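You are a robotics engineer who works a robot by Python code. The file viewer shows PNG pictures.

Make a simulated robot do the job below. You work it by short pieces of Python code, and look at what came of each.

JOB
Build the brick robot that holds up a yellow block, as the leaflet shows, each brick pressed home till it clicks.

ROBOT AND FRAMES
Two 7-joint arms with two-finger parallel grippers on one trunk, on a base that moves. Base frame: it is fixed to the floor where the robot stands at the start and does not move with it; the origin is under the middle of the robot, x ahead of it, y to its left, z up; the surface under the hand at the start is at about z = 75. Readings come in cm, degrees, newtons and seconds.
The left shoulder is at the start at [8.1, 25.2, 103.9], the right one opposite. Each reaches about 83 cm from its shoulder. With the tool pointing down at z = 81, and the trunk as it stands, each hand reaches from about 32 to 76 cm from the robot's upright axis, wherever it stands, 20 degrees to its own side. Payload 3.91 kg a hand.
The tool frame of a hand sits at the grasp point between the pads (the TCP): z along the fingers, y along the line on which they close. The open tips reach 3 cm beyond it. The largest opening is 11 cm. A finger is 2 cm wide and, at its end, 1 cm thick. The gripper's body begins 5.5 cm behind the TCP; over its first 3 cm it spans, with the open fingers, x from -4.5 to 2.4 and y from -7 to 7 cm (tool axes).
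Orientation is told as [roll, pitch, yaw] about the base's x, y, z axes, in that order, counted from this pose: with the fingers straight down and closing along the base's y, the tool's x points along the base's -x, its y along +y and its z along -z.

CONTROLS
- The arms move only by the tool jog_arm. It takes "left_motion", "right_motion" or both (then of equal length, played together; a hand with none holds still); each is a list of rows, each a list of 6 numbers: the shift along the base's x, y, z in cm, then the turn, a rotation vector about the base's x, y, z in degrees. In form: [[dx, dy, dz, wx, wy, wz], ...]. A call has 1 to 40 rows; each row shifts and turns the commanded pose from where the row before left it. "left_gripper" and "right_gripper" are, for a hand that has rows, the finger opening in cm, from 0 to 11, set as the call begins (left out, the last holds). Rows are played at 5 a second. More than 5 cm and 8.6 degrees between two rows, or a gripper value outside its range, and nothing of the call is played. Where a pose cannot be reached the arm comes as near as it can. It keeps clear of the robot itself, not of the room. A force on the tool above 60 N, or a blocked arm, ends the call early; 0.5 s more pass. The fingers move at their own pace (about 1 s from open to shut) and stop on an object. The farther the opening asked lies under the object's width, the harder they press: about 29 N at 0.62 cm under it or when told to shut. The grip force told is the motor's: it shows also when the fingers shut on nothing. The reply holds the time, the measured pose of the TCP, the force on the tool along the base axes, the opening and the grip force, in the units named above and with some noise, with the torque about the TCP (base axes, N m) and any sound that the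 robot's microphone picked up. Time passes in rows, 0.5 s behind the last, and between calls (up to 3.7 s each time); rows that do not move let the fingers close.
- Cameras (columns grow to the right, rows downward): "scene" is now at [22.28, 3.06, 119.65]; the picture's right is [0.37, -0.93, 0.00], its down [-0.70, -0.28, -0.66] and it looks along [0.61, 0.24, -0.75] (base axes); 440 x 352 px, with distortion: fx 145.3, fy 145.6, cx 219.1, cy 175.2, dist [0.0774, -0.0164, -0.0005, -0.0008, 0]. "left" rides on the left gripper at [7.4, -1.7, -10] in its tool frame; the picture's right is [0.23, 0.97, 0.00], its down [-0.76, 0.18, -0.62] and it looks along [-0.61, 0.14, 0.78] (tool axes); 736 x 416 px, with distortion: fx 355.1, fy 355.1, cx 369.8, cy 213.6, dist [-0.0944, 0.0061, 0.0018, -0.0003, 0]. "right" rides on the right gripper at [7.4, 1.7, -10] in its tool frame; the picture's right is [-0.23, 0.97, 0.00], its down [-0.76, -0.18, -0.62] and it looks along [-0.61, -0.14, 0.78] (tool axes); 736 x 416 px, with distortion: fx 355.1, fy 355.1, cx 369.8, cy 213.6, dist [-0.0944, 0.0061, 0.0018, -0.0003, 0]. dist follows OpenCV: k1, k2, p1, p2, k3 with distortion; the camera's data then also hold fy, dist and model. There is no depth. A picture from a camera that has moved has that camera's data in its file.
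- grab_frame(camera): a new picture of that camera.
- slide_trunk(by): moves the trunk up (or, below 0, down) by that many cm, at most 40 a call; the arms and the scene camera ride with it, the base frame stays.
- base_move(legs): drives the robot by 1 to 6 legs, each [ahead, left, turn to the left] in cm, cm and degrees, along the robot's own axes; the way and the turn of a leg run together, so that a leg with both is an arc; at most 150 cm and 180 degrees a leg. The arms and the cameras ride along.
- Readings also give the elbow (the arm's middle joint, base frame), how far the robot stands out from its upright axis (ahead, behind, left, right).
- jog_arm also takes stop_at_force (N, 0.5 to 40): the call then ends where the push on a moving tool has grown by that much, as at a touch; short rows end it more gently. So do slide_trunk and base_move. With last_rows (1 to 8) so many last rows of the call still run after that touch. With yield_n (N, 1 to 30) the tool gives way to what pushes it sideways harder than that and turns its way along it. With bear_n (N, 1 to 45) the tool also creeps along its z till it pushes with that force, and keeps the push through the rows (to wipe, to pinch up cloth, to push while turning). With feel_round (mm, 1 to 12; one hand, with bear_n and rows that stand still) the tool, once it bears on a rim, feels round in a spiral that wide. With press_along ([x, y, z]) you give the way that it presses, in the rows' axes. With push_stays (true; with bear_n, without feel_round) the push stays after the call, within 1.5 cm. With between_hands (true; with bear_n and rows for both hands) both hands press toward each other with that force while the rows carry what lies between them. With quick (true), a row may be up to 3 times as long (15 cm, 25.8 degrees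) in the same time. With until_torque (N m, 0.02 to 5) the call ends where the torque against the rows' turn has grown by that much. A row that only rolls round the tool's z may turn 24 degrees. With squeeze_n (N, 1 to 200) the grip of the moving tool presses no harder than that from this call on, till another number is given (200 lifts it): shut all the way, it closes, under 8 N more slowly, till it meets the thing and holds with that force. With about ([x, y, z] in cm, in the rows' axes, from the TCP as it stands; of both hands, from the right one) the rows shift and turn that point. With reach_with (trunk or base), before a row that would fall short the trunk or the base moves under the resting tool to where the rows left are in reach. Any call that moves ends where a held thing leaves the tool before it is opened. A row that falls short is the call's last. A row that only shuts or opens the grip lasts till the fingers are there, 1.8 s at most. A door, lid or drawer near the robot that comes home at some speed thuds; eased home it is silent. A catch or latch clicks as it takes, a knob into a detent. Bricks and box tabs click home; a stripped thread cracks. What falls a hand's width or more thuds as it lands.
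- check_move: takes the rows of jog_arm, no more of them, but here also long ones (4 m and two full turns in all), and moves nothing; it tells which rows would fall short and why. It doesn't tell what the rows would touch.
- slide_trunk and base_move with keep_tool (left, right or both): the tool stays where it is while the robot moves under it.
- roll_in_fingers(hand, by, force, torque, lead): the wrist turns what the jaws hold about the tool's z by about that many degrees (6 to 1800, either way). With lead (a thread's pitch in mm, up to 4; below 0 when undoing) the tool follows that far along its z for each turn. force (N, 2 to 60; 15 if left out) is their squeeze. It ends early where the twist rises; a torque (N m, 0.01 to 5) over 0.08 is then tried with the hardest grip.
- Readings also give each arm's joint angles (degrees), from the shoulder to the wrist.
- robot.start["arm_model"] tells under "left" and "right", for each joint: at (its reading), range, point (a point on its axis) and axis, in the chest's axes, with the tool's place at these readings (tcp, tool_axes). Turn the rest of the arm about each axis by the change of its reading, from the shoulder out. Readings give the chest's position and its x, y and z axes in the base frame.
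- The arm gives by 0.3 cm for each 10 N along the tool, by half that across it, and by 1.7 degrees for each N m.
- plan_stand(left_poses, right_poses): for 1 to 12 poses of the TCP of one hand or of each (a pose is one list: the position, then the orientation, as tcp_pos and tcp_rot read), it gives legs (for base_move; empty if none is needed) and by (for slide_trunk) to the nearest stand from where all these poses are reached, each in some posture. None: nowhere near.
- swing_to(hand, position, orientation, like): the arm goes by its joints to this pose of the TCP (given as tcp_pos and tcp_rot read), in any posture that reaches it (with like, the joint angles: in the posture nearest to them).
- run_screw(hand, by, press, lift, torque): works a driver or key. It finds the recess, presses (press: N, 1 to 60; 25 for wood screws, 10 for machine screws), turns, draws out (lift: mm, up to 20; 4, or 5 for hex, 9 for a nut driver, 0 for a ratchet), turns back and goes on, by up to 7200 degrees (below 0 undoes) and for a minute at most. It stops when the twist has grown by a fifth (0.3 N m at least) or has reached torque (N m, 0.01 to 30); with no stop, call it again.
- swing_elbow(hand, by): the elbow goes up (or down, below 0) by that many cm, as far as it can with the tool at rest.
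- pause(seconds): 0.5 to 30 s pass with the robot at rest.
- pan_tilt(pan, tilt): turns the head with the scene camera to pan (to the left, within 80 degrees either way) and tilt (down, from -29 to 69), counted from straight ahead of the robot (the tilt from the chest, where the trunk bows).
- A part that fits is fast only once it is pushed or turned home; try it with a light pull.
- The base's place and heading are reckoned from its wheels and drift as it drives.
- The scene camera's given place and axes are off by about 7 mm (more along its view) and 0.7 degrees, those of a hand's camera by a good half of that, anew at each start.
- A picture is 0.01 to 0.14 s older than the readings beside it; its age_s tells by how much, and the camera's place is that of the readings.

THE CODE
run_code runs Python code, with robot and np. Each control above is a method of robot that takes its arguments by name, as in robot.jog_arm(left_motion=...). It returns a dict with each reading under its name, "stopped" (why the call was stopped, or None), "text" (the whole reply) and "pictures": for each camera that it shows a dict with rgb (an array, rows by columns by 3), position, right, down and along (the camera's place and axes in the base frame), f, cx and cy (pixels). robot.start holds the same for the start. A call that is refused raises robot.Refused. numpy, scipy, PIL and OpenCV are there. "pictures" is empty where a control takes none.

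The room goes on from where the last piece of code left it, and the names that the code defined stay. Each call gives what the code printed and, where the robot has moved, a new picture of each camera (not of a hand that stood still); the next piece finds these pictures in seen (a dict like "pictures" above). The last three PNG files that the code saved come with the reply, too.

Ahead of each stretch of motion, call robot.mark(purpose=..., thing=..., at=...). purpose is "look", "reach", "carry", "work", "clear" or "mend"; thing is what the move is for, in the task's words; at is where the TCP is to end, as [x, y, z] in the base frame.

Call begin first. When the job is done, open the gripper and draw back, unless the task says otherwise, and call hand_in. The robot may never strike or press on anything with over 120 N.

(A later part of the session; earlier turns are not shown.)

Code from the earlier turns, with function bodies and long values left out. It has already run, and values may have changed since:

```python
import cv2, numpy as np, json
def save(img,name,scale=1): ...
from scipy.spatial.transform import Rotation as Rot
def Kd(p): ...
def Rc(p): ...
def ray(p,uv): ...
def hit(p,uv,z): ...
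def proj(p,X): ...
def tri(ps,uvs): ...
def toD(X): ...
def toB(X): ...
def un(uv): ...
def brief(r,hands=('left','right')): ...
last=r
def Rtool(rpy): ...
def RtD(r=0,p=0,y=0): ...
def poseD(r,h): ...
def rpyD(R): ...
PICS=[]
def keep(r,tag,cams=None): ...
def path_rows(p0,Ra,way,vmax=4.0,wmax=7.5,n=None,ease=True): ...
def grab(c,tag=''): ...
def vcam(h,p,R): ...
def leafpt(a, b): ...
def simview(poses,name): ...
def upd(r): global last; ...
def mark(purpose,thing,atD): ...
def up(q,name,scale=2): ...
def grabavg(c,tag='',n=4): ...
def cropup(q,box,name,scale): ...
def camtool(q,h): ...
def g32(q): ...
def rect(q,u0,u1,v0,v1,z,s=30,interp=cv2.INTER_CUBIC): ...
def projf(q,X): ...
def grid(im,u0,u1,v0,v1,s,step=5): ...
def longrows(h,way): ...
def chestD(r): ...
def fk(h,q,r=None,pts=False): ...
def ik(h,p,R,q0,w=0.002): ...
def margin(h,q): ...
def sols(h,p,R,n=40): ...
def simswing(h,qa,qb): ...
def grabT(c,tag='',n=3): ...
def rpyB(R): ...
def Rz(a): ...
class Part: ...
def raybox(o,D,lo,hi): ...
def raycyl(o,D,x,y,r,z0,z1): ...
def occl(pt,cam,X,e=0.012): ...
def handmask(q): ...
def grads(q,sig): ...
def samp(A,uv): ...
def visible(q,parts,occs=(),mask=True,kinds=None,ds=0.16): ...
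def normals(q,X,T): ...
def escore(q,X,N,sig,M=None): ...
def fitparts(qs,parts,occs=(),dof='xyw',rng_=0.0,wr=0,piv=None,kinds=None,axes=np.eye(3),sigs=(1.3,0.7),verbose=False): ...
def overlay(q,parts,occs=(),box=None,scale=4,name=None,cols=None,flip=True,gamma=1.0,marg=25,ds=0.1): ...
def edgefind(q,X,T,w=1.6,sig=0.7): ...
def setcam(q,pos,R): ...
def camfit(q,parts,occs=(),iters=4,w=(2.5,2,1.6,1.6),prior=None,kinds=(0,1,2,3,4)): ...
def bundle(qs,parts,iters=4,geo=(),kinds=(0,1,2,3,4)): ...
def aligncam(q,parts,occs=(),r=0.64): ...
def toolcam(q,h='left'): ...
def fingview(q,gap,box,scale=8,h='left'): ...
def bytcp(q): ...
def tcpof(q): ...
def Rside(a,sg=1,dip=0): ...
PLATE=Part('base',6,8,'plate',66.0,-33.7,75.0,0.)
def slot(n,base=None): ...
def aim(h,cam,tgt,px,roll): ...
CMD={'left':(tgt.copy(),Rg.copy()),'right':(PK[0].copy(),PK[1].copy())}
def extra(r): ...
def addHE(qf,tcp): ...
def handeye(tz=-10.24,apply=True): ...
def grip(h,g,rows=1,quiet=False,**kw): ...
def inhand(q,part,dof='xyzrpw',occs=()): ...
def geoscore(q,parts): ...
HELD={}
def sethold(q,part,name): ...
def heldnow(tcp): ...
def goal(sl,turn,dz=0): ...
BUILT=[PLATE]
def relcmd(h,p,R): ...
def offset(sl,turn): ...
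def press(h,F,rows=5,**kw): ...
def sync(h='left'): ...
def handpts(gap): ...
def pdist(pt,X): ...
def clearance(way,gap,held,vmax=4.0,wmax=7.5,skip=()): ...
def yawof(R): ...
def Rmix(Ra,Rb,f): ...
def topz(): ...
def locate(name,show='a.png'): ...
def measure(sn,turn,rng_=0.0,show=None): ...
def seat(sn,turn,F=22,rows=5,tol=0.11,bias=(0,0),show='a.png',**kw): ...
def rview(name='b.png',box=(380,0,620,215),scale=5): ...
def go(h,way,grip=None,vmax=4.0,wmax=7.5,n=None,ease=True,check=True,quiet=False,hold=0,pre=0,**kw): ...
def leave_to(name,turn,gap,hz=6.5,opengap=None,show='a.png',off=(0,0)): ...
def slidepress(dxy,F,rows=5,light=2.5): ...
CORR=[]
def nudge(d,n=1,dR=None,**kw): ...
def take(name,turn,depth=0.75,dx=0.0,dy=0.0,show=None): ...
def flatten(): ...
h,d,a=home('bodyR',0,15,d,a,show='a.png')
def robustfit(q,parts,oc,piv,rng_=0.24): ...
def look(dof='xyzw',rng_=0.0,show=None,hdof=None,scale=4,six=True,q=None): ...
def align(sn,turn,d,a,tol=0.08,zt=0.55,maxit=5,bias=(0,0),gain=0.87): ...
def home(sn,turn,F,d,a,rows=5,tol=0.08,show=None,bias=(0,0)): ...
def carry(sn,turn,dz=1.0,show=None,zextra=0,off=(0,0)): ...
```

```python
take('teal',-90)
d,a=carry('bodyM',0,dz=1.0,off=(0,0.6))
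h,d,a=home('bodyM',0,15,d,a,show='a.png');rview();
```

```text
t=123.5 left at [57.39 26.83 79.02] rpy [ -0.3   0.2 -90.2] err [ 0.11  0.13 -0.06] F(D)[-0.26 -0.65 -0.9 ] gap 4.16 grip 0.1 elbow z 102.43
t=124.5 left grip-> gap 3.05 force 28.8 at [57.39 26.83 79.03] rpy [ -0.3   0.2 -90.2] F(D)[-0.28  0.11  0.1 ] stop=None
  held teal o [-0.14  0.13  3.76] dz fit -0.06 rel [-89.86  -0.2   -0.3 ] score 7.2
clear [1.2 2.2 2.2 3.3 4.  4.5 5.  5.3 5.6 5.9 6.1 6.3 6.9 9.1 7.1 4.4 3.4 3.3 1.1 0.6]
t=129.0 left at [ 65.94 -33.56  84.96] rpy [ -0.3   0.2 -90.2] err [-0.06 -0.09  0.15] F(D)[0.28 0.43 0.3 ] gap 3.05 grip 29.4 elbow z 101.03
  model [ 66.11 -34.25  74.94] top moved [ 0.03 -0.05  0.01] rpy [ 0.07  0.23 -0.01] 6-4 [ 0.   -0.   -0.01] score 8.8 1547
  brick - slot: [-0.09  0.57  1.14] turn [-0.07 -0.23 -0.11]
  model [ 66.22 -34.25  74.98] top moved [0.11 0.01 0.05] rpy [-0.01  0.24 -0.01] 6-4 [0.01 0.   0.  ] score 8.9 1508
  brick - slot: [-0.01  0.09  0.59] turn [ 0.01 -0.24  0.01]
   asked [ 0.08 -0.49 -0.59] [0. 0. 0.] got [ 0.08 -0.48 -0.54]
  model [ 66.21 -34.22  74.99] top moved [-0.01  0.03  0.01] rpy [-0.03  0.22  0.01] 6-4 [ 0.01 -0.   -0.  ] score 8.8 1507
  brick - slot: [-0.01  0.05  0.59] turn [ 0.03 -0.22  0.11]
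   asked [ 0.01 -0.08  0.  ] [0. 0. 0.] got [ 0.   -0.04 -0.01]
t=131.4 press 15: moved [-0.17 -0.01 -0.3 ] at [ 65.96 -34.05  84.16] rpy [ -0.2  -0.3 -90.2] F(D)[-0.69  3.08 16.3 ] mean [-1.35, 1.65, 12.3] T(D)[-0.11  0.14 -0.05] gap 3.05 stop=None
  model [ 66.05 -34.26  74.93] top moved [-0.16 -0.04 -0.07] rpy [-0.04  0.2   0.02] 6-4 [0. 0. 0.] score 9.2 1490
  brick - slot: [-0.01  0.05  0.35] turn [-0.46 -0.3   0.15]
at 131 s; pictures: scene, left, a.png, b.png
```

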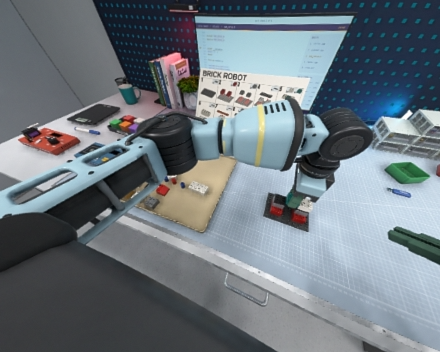

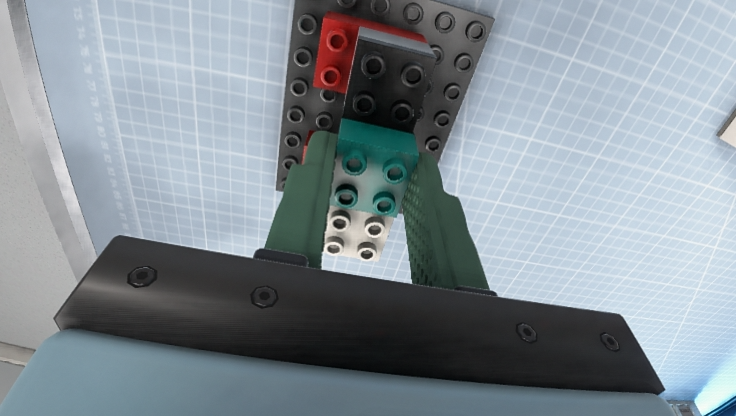

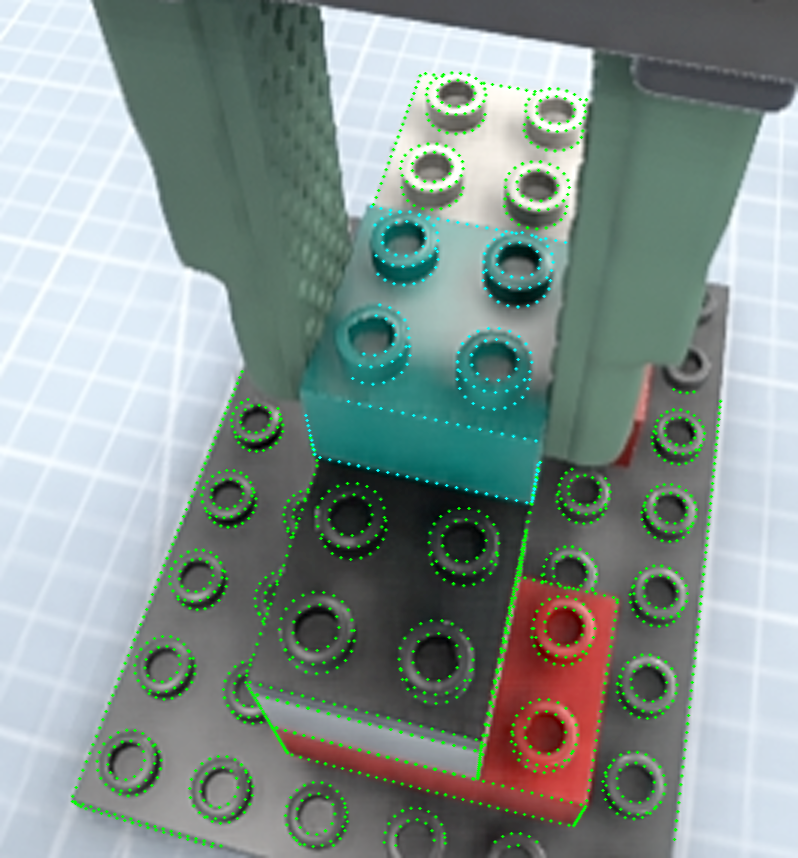

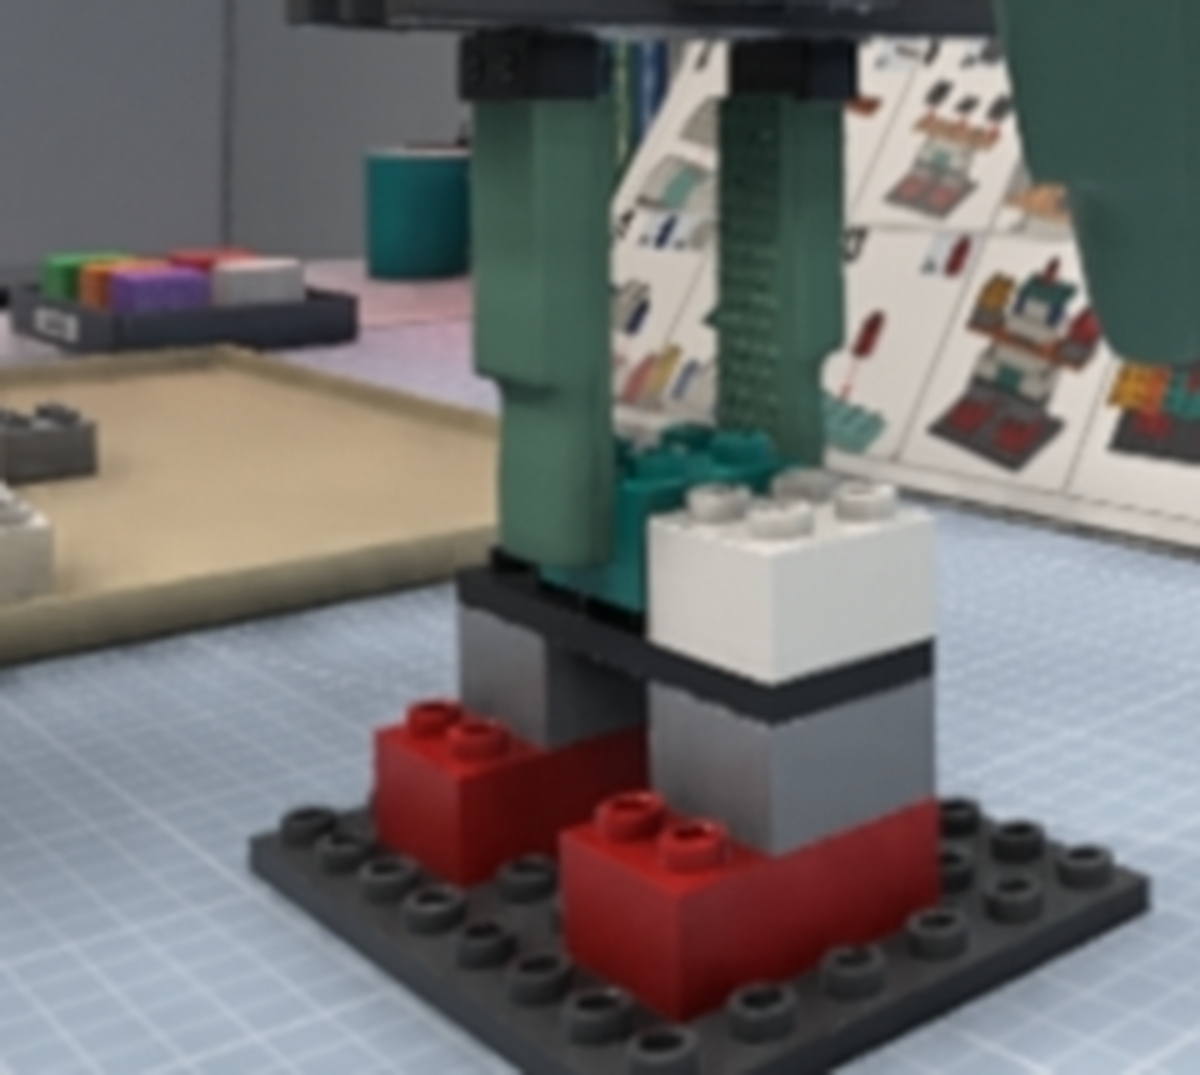

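```python
def heldbyplane():
    q=HELD['qg'];x=HELD['part'].copy();near=[p.copy() for p in HELD['near']];p,R=q['tcp']
    s=robustfit(q,near,[x],x.c.copy(),0.24);zt=near[0].c[2]
    s6=fitparts(q,near,[x],'xyzrpw',piv=x.c.copy(),sigs=(0.8,0.7))
    n=near[0].R[:,2];zt6=near[0].c[2]-((x.c-near[0].c)[:2]@n[:2])/n[2]
    v=x.c-q['position'];x.c=x.c+v*((zt6-x.c[2])/v[2]);fitparts(q,[x],near,'xy' if x.kind=='round' else 'xyw')
    print('floor z',round(zt,3),round(zt6,3),'own',round(HELD['part'].c[2],3),s,'o by plane',R.T@(x.c-p),'now',HELD['o'])
    return R.T@(x.c-p)
heldbyplane()
rs=[q for q in PICS if q['cam']=='right'][-4:]
for a_,b_2 in zip(rs[:-1],rs[1:]):
    W=np.eye(2,3,dtype=np.float32);y0,y1,x0,x1=5,45,400,570
    cv2.findTransformECC(g32(a_)[y0:y1,x0:x1],g32(b_2)[y0:y1,x0:x1],W,cv2.MOTION_TRANSLATION);print(W[:,2])
q=[p for p in PICS if p['cam']=='left'][-1]
save(np.hstack([cv2.resize(np.ascontiguousarray(q['rgb'][90:270,310:440][::-1,::-1]),None,fx=6,fy=6,interpolation=cv2.INTER_CUBIC),cv2.resize((255*(rs[-1]['rgb'][60:150,440:530][::-1,::-1]/255.)**0.6).astype(np.uint8),None,fx=12,fy=12,interpolation=cv2.INTER_CUBIC)]),'a.png')
```

```text
floor z 75.325 75.324 own 75.268 (np.float64(9.814409245909186), 706) o by plane [-0.11  0.12  3.71] now [-0.14  0.12  3.76]
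[-2.31  0.41]
[-0.54  0.61]
[-1.03  0.6 ]
at 131 s; pictures: a.png
```

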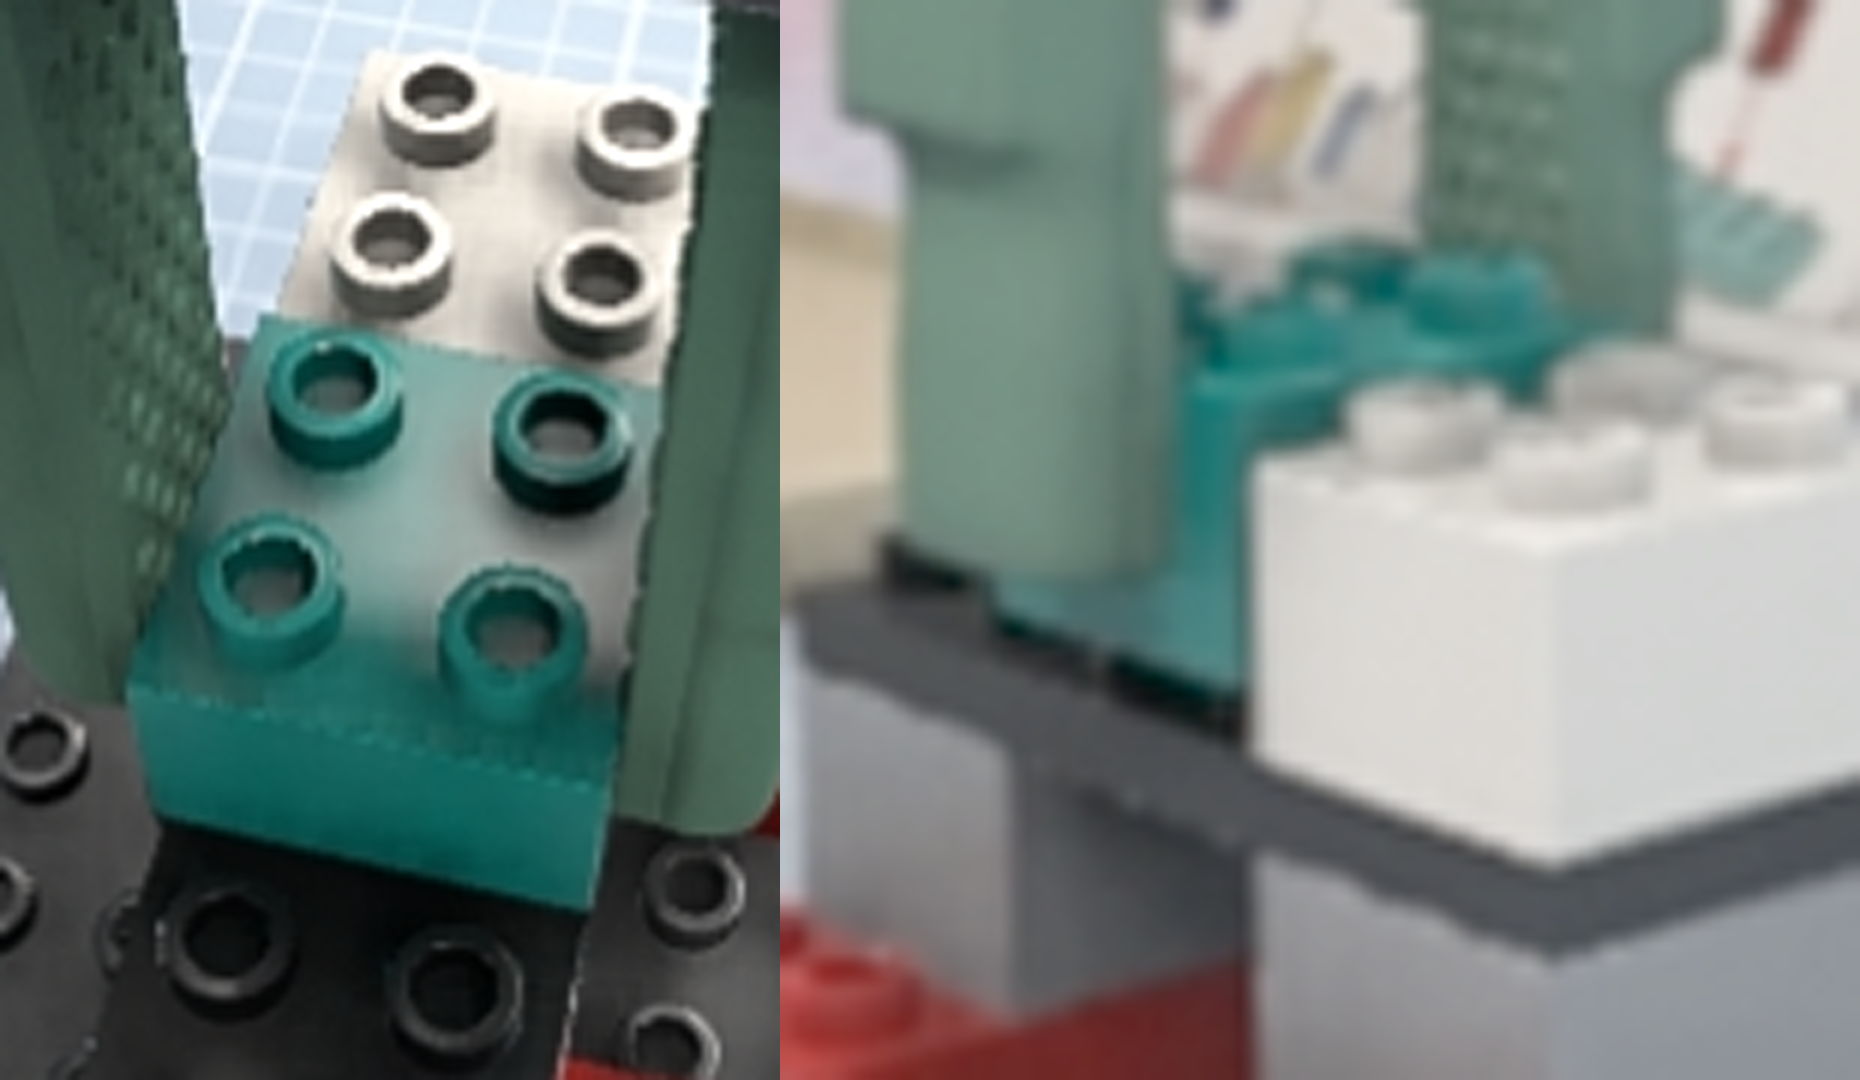

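```python
HELD['o']=heldbyplane()
mark('mend','teal 2x2 brick',goal(slot('bodyM'),0)[0])
nudge([0,-0.06,0.75+0.17],n=2)
d,a=measure('bodyM',0)
h,d,a=home('bodyM',0,15,d,a,tol=0.055,bias=(0,-0.01));rview();
```

```text
floor z 75.325 75.324 own 75.268 (np.float64(9.814409245909186), 706) o by plane [-0.11  0.12  3.71] now [-0.14  0.12  3.76]
  model [ 66.22 -34.19  75.03] top moved [0.15 0.06 0.1 ] rpy [ 0.03  0.3  -0.28] 6-4 [ 0.01 -0.   -0.01] score 8.8 1503
  brick - slot: [-0.    0.06  0.49] turn [-0.03 -0.21  0.39]
  model [ 66.15 -34.27  74.89] top moved [-0.07 -0.08 -0.14] rpy [-0.01  0.26 -0.34] 6-4 [ 0.01  0.   -0.  ] score 8.8 1499
  brick - slot: [ 0.02 -0.04  0.51] turn [ 0.01 -0.16  0.53]
   asked [ 0.   -0.06  0.  ] [0. 0. 0.] got [ 0.02 -0.09  0.01]
t=133.9 press 15: moved [ 0.1  -0.07 -0.39] at [ 66.21 -34.29  83.83] rpy [ -0.3   0.1 -90.3] F(D)[-0.35  1.54 14.5 ] mean [-0.59, 1.18, 10.02] T(D)[0.08 0.07 0.03] gap 3.05 stop=None
  >> heard: click
  model [ 66.26 -34.38  75.01] top moved [ 0.11 -0.12  0.12] rpy [ 0.06  0.38 -0.48] 6-4 [ 0.02 -0.01 -0.02] score 9.0 1483
  brick - slot: [ 0.    0.01 -0.01] turn [-0.17 -0.38  0.44]
at 134 s; pictures: scene, left, b.png
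```

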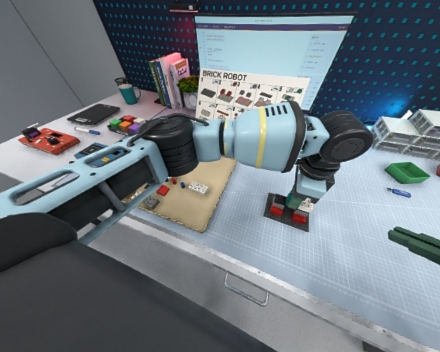

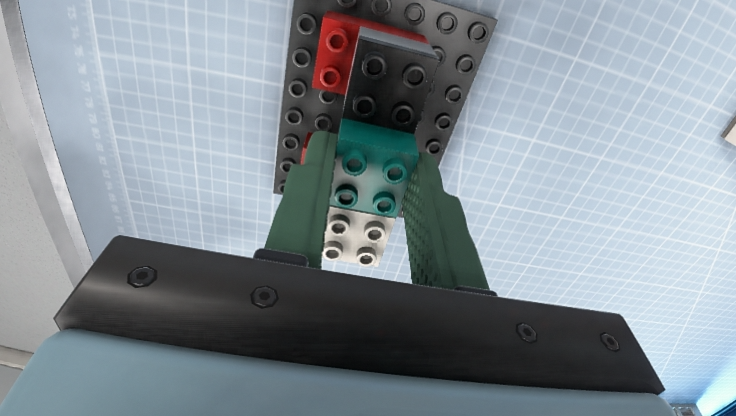

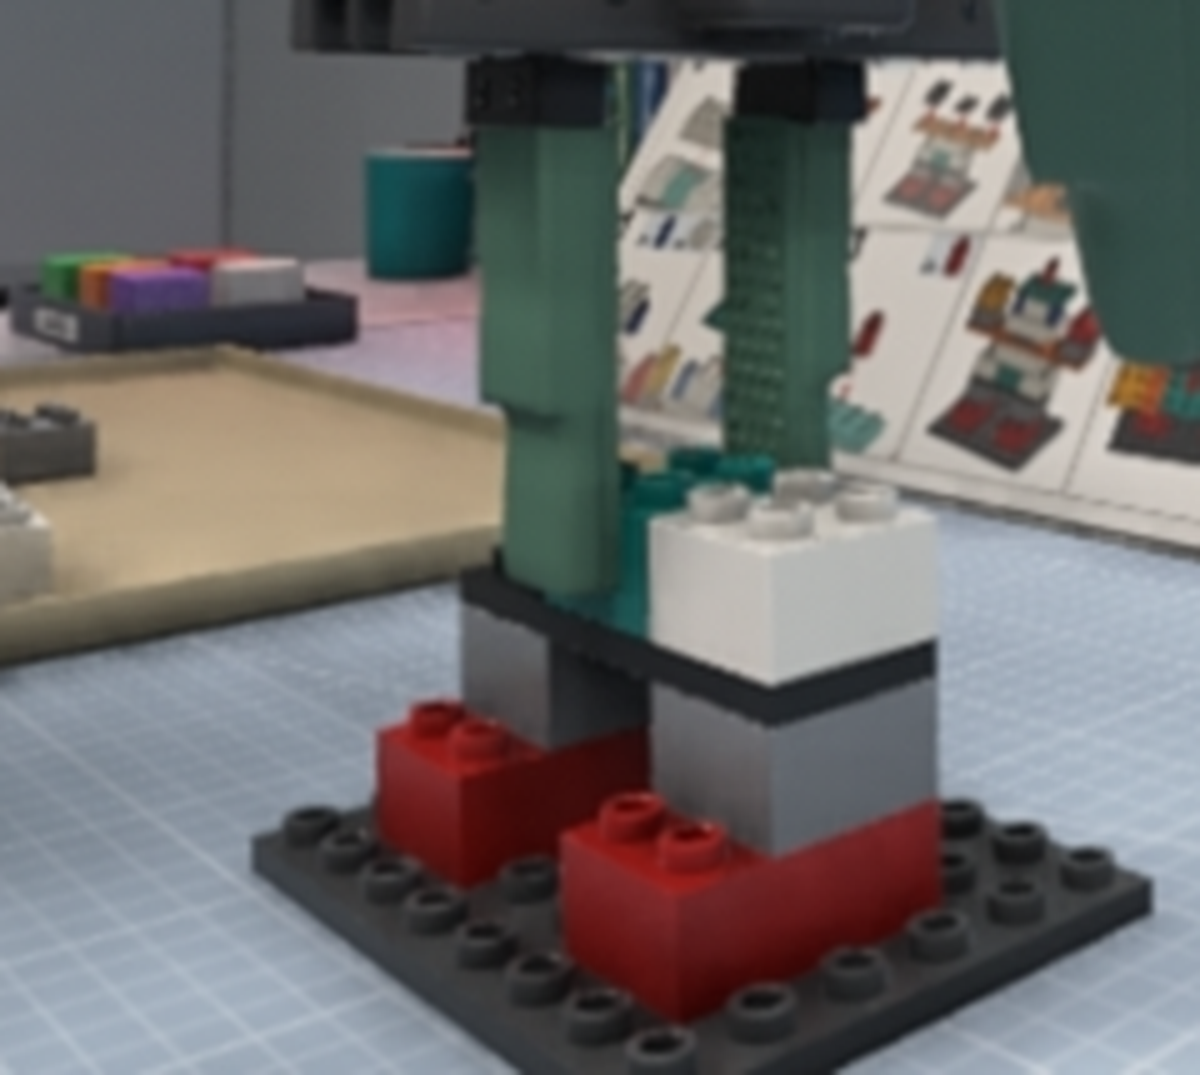

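```python
BUILT.append(slot('bodyM'));flatten()
leave_to('whiteC',0,4.1);
```

```text
clear [0.5 1.1 1.7 3.5 5.7 8.3 8.9 6.8 6.1 5.8 5.7 4.3 3.7 3.1 2.1 1.3]
t=138.7 left at [52.05 12.59 81.64] rpy [ 0.1  0.2 -2.4] err [-0.09 -0.01 -0.19] F(D)[0.13 0.06 0.5 ] gap 4.18 grip 0.0 elbow z 102.86
  tray shift [-0.24  0.14 -0.09] score 8.5; whiteC own shift [-0.01 -0.    0.  ] 0.4 score 6.7 n 306 -> [51.9  12.84 75.24] -2.3
at 139 s; pictures: scene, left, a.png
```

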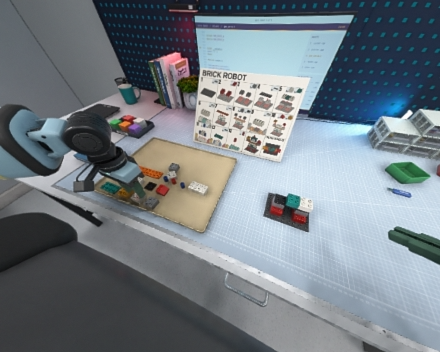

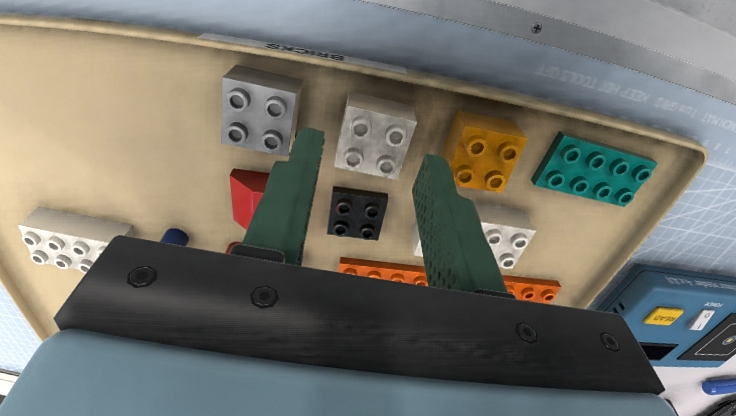

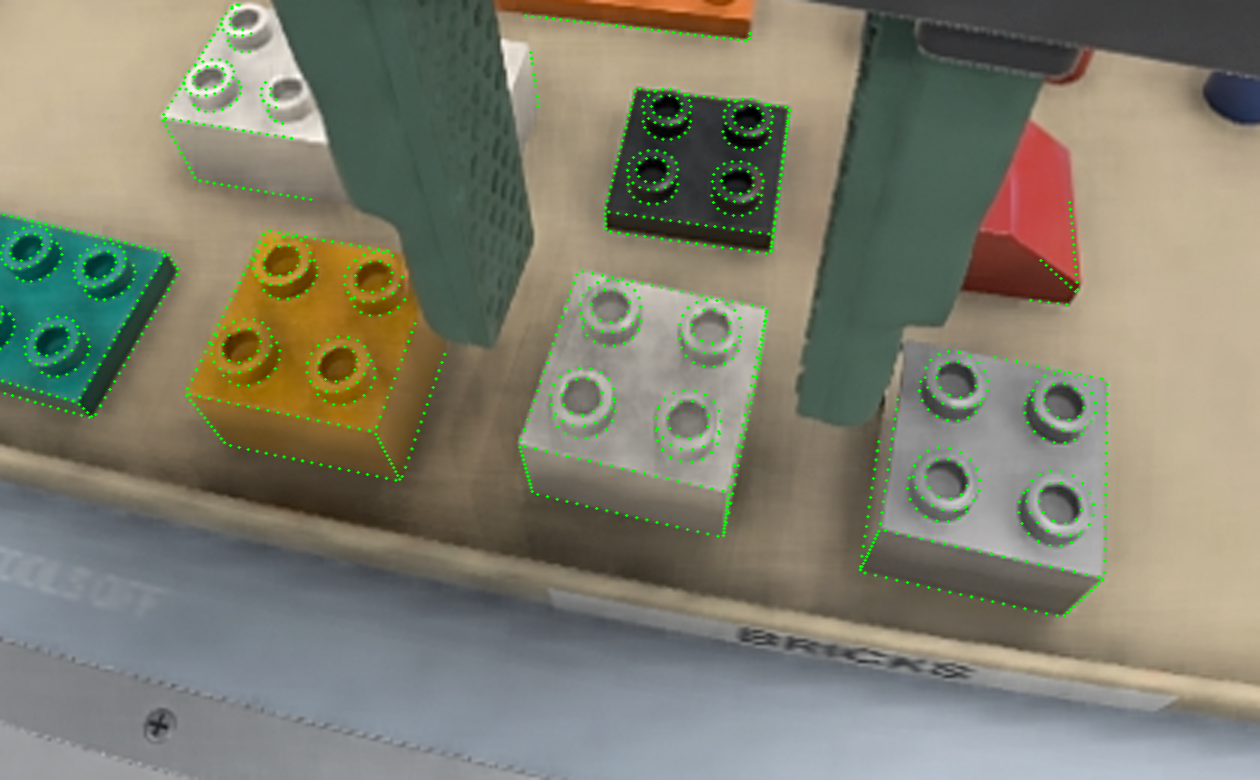

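```python
take('whiteC',0);HELD['o']=heldbyplane()
d,a=carry('bodyL',-90,dz=1.0,off=(0,0.6))
h,d,a=home('bodyL',-90,15,d,a,tol=0.06,bias=(0,-0.02),show='a.png');rview();
```

```text
t=140.1 left at [51.91 12.9  79.14] rpy [ 0.1  0.3 -2.4] err [0.02 0.17 0.15] F(D)[ 0.61  0.18 -0.6 ] gap 4.18 grip 0.1 elbow z 102.02
t=141.1 left grip-> gap 3.06 force 28.9 at [51.91 12.89 79.14] rpy [ 0.1  0.3 -2.4] F(D)[-0.15  0.17  0.  ] stop=None
  held whiteC o [-0.07  0.1   3.76] dz fit 0.14 rel [-0.16 -0.3   0.1 ] score 5.4
floor z 75.369 75.355 own 75.384 (np.float64(7.6031787381150275), 852) o by plane [-0.09  0.1   3.78] now [-0.07  0.1   3.76]
clear [1.  2.  2.4 3.4 4.2 5.1 5.9 6.  6.2 6.5 7.3 9.4 7.1 4.5 3.3 1.1 0.6]
t=145.0 left at [ 66.06 -30.43  84.94] rpy [  0.3   0.  -90.6] err [-0.16  0.09  0.02] F(D)[-0.5  -0.44 -1.  ] gap 3.06 grip 28.9 elbow z 100.51
  model [ 66.17 -34.3   74.87] top moved [-0.11  0.08 -0.15] rpy [ 0.06  0.15 -0.25] 6-4 [ 0. -0. -0.] score 9.8 1172
  brick - slot: [-0.01  0.58  1.17] turn [-0.37 -0.35 -0.28]
  model [ 66.2  -34.35  74.89] top moved [ 0.04 -0.05  0.02] rpy [ 0.12  0.23 -0.3 ] 6-4 [ 0.01 -0.01 -0.01] score 9.3 1203
  brick - slot: [ 0.01 -0.    0.44] turn [-0.32 -0.33 -0.3 ]
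   asked [ 0.01 -0.52 -0.62] [0. 0. 0.] got [ 0.03 -0.58 -0.72]
t=147.0 press 15: moved [-0.08 -0.09 -0.34] at [ 66.06 -31.15  83.9 ] rpy [  0.4   0.1 -90.6] F(D)[-0.78  0.75 16.6 ] mean [-0.66, 0.83, 9.98] T(D)[0.15 0.12 0.06] gap 3.06 stop=None
  >> heard: click
  model [ 66.15 -34.44  74.98] top moved [-0.06 -0.09  0.09] rpy [ 0.09  0.12 -0.42] 6-4 [ 0.   -0.01 -0.01] score 9.7 1172
  brick - slot: [ 0.01 -0.    0.01] turn [-0.29 -0.42 -0.2 ]
at 147 s; pictures: scene, left, a.png, b.png
```

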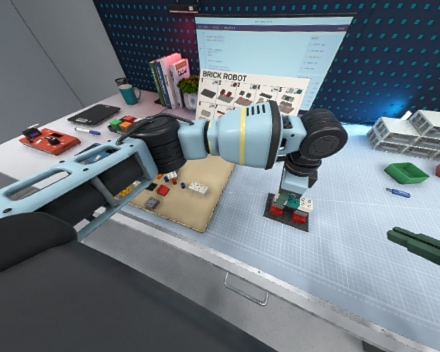

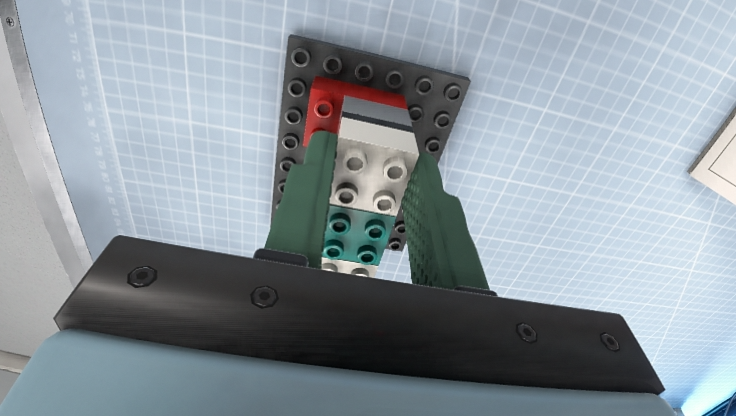

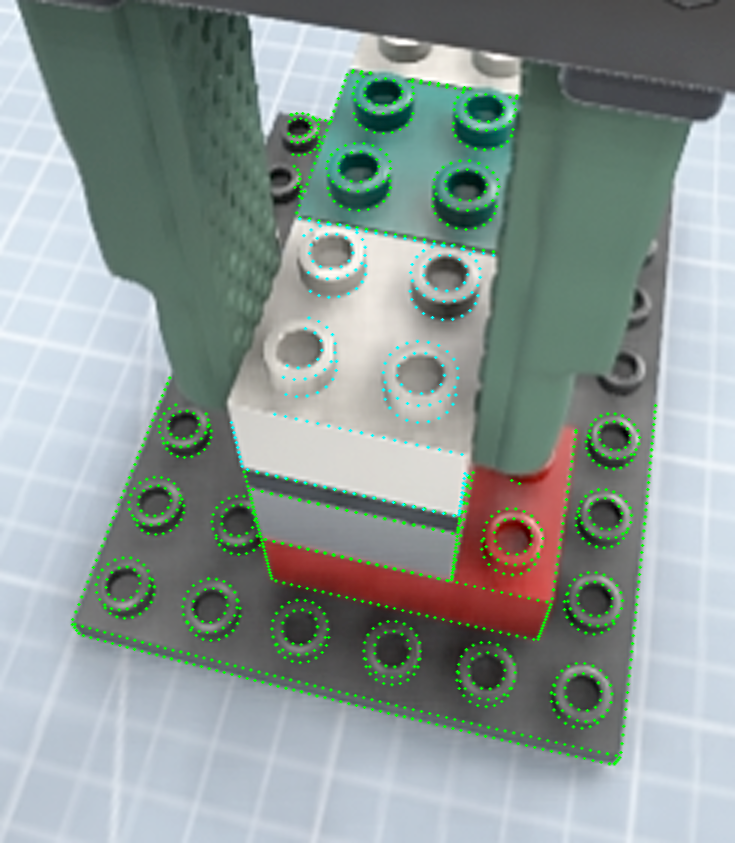

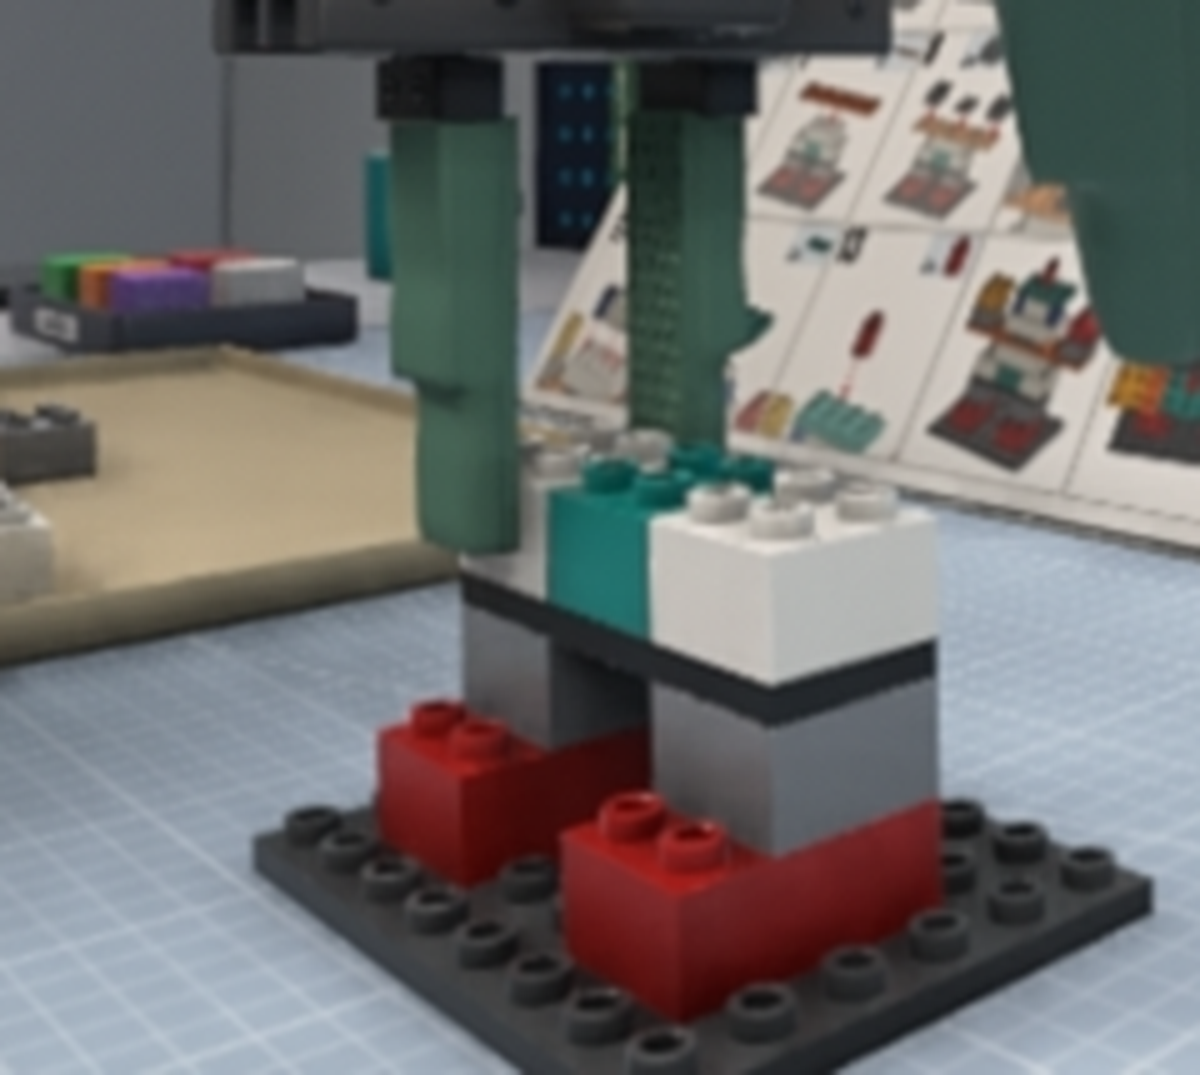

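```python
BUILT.append(slot('bodyL'));flatten()
leave_to('white4B',-90,4.1);
```

```text
clear [ 0.5  1.2  1.7  3.2  6.7 10.2  8.2  6.8  6.4  5.9  5.4  4.8  4.2  4.   3.1  2.1  1.3]
t=152.0 left at [56.63 19.96 81.59] rpy [ -0.1   0.1 -90.2] err [-0.14  0.23 -0.15] F(D)[ 0.63 -0.58  0.2 ] gap 4.14 grip 0.0 elbow z 102.92
  tray shift [0.29 0.03 0.08] score 9.5; white4B own shift [-0.01  0.    0.  ] 0.2 score 8.0 n 521 -> [57.15 19.77 75.32] 0.1
at 152 s; pictures: scene, left, a.png
```

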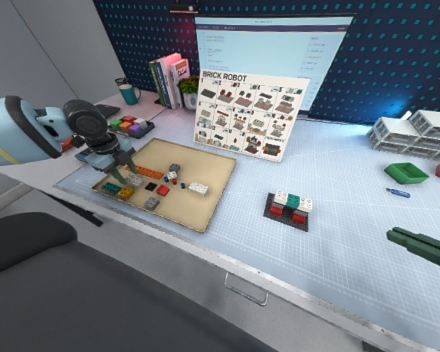

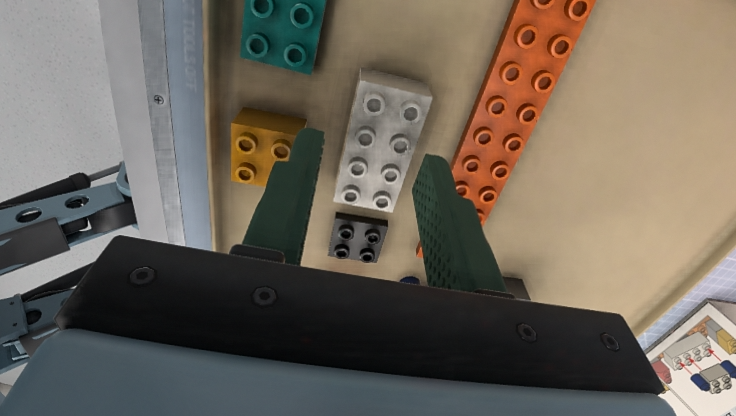

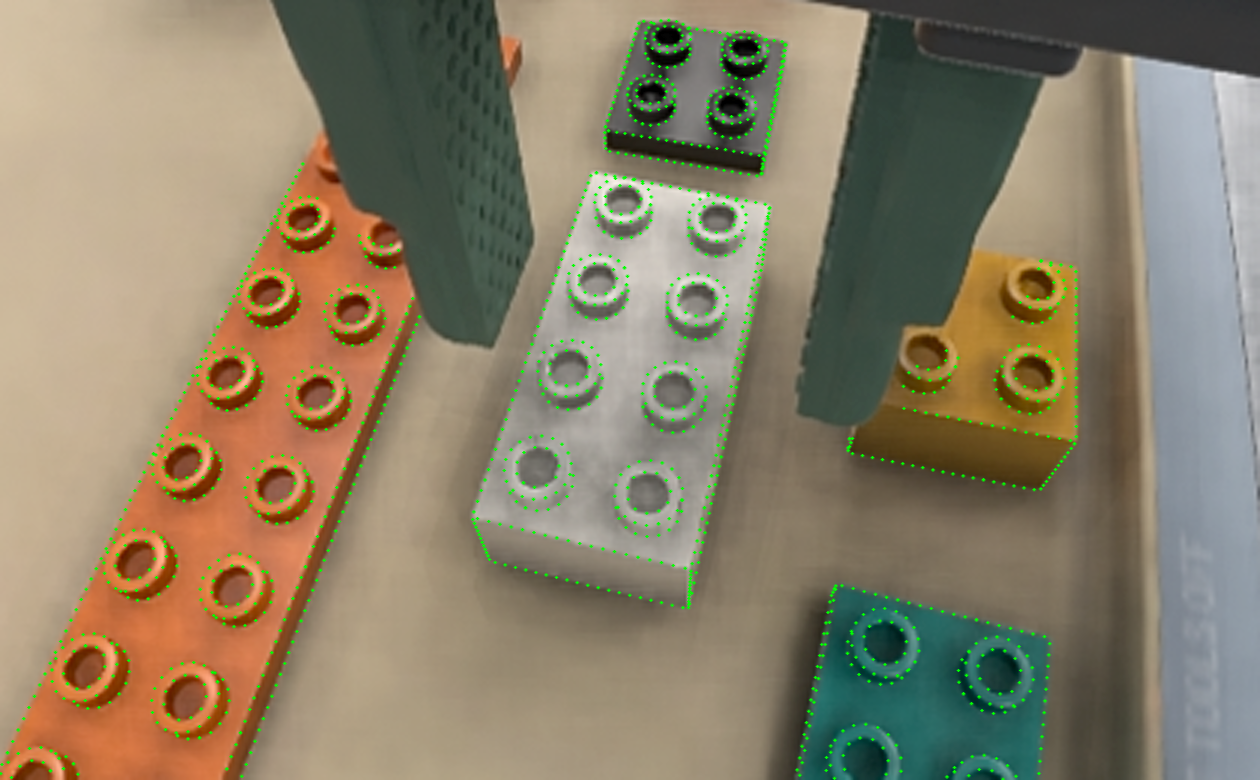

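```python
take('white4B',-90);HELD['o']=heldbyplane()
d,a=carry('chest',0,dz=1.0)
h,d,a=home('chest',0,29,d,a,rows=6,tol=0.062,show='a.png');rview();
```

```text
t=153.4 left at [57.11 19.63 79.06] rpy [ -0.1   0.2 -90.2] err [ 0.07 -0.14 -0.01] F(D)[ 0.61 -0.89  0.4 ] gap 4.14 grip 0.1 elbow z 101.94
t=154.0 left grip-> gap 3.04 force 29.0 at [57.11 19.63 79.07] rpy [ -0.1   0.2 -90.2] F(D)[-0.28  0.11  0.9 ] stop=None
  held white4B o [-0.04  0.1   3.72] dz fit 0.04 rel [-89.77  -0.2   -0.1 ] score 8.7
floor z 75.319 75.323 own 75.354 (np.float64(9.764561843357438), 1165) o by plane [-0.06  0.11  3.75] now [-0.04  0.1   3.72]
clear [1.  1.8 3.1 4.2 4.3 4.9 5.4 5.9 6.3 6.6 6.8 8.1 5.9 2.9 2.  1.9 1.7 0.6]
t=158.1 left at [ 66.04 -34.46  86.85] rpy [ -0.1   0.1 -90. ] err [-0.02 -0.06  0.08] F(D)[ 0.19 -0.07 -0.2 ] gap 3.04 grip 28.9 elbow z 101.81
  model [ 66.22 -34.33  74.99] top moved [ 0.05  0.12 -0.  ] rpy [-0.09 -0.17 -0.44] 6-4 [-0.01  0.   -0.01] score 10.2 1347
  brick - slot: [-0.07 -0.19  1.08] turn [-0.01  0.17  0.28]
  model [ 66.27 -34.26  74.89] top moved [ 0.06  0.05 -0.08] rpy [ 0.08 -0.09 -0.56] 6-4 [-0.    0.    0.02] score 10.6 1367
  brick - slot: [-0.02  0.01  0.62] turn [-0.08  0.09  0.34]
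   asked [ 0.06  0.17 -0.53] [0. 0. 0.] got [ 0.05  0.21 -0.46]
t=160.2 press 29: moved [-0.04 -0.06 -0.52] at [ 66.12 -34.27  85.78] rpy [  0.2   0.1 -90.2] F(D)[-0.16  3.08 28.2 ] mean [-0.35, 1.48, 17.66] T(D)[0.17 0.1  0.02] gap 3.04 stop=None
  >> heard: click
  model [ 66.21 -34.32  75.01] top moved [-0.06 -0.05  0.12] rpy [-0.   -0.06 -0.5 ] 6-4 [-0. -0. -0.] score 10.4 1358
  brick - slot: [ 0.03 -0.01 -0.02] turn [-0.1  -0.24  0.33]
at 160 s; pictures: scene, left, a.png, b.png
```

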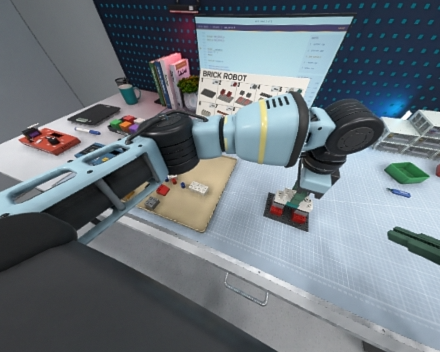

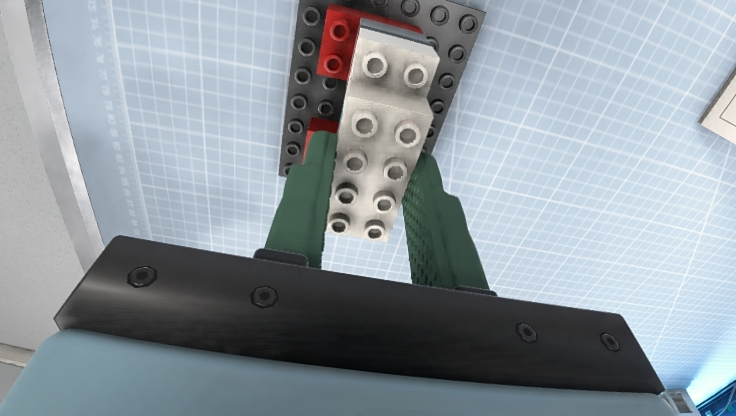

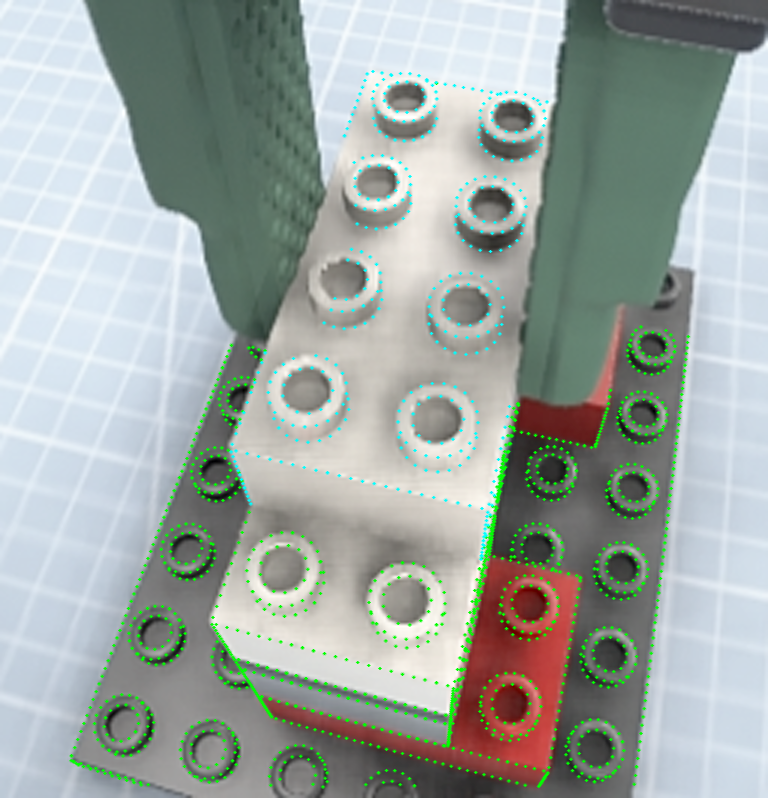

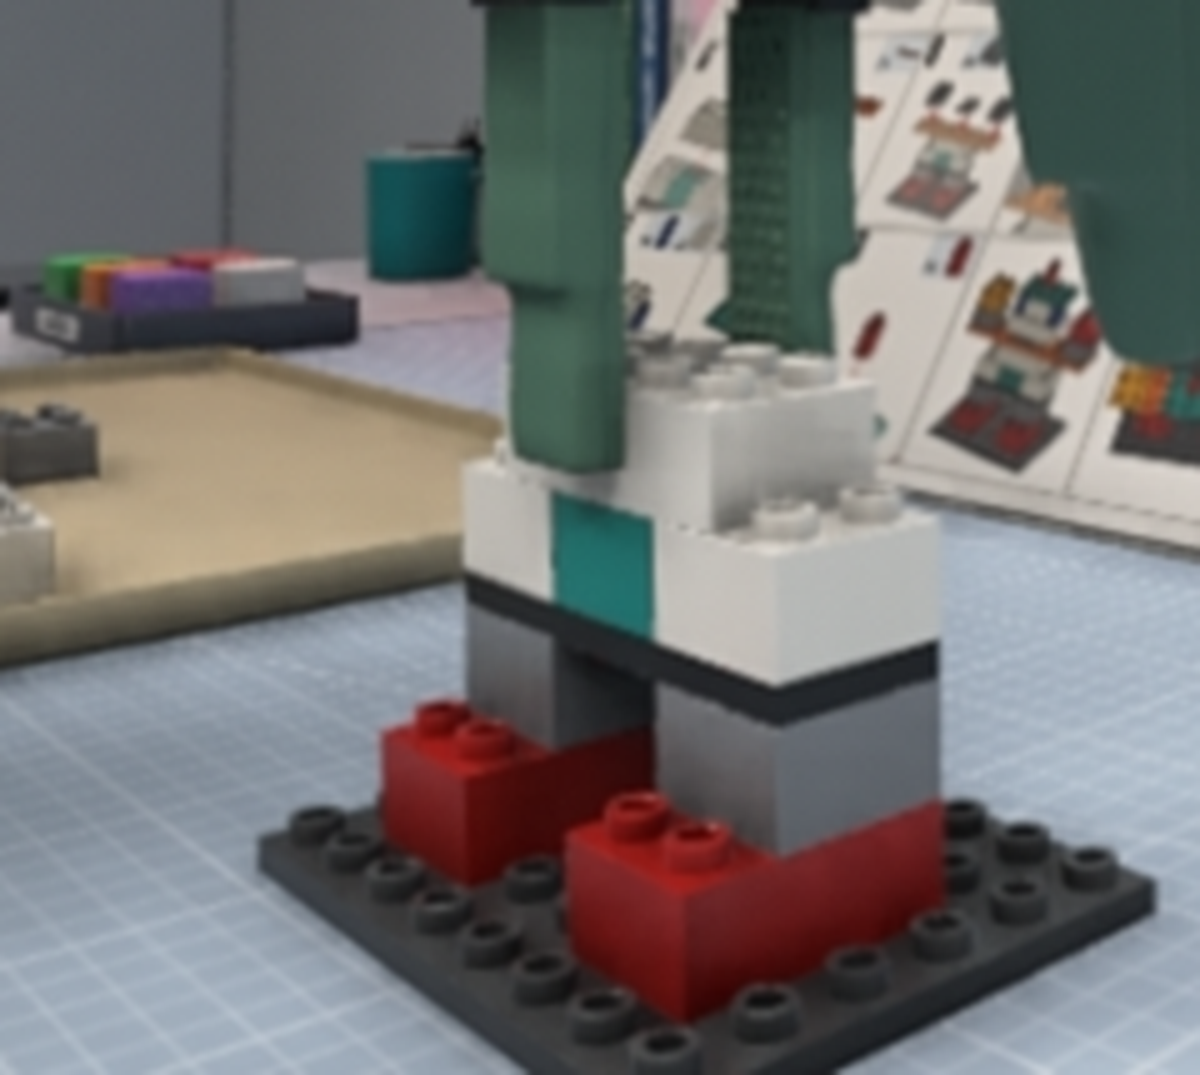

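```python
BUILT.append(slot('chest'));flatten()
leave_to('orange',-90,4.2);
```

```text
clear [ 0.6  1.2  1.8  2.3  5.3  8.1 11.3  9.   8.   7.4  6.7  5.9  5.1  4.3  3.9  4.   2.6  1.3]
t=166.1 left at [62.7  20.44 80.37] rpy [ -0.3  -0.1 -88.3] err [-0.09 -0.12 -0.17] F(D)[-0.54 -1.08  0.1 ] gap 4.27 grip 0.2 elbow z 101.04
  tray shift [-0.14 -0.17  0.03] score 9.4; orange own shift [0. 0. 0.] -0.1 score 9.2 n 917 -> [62.77 20.39 75.35] 1.4
at 166 s; pictures: scene, left, a.png
```

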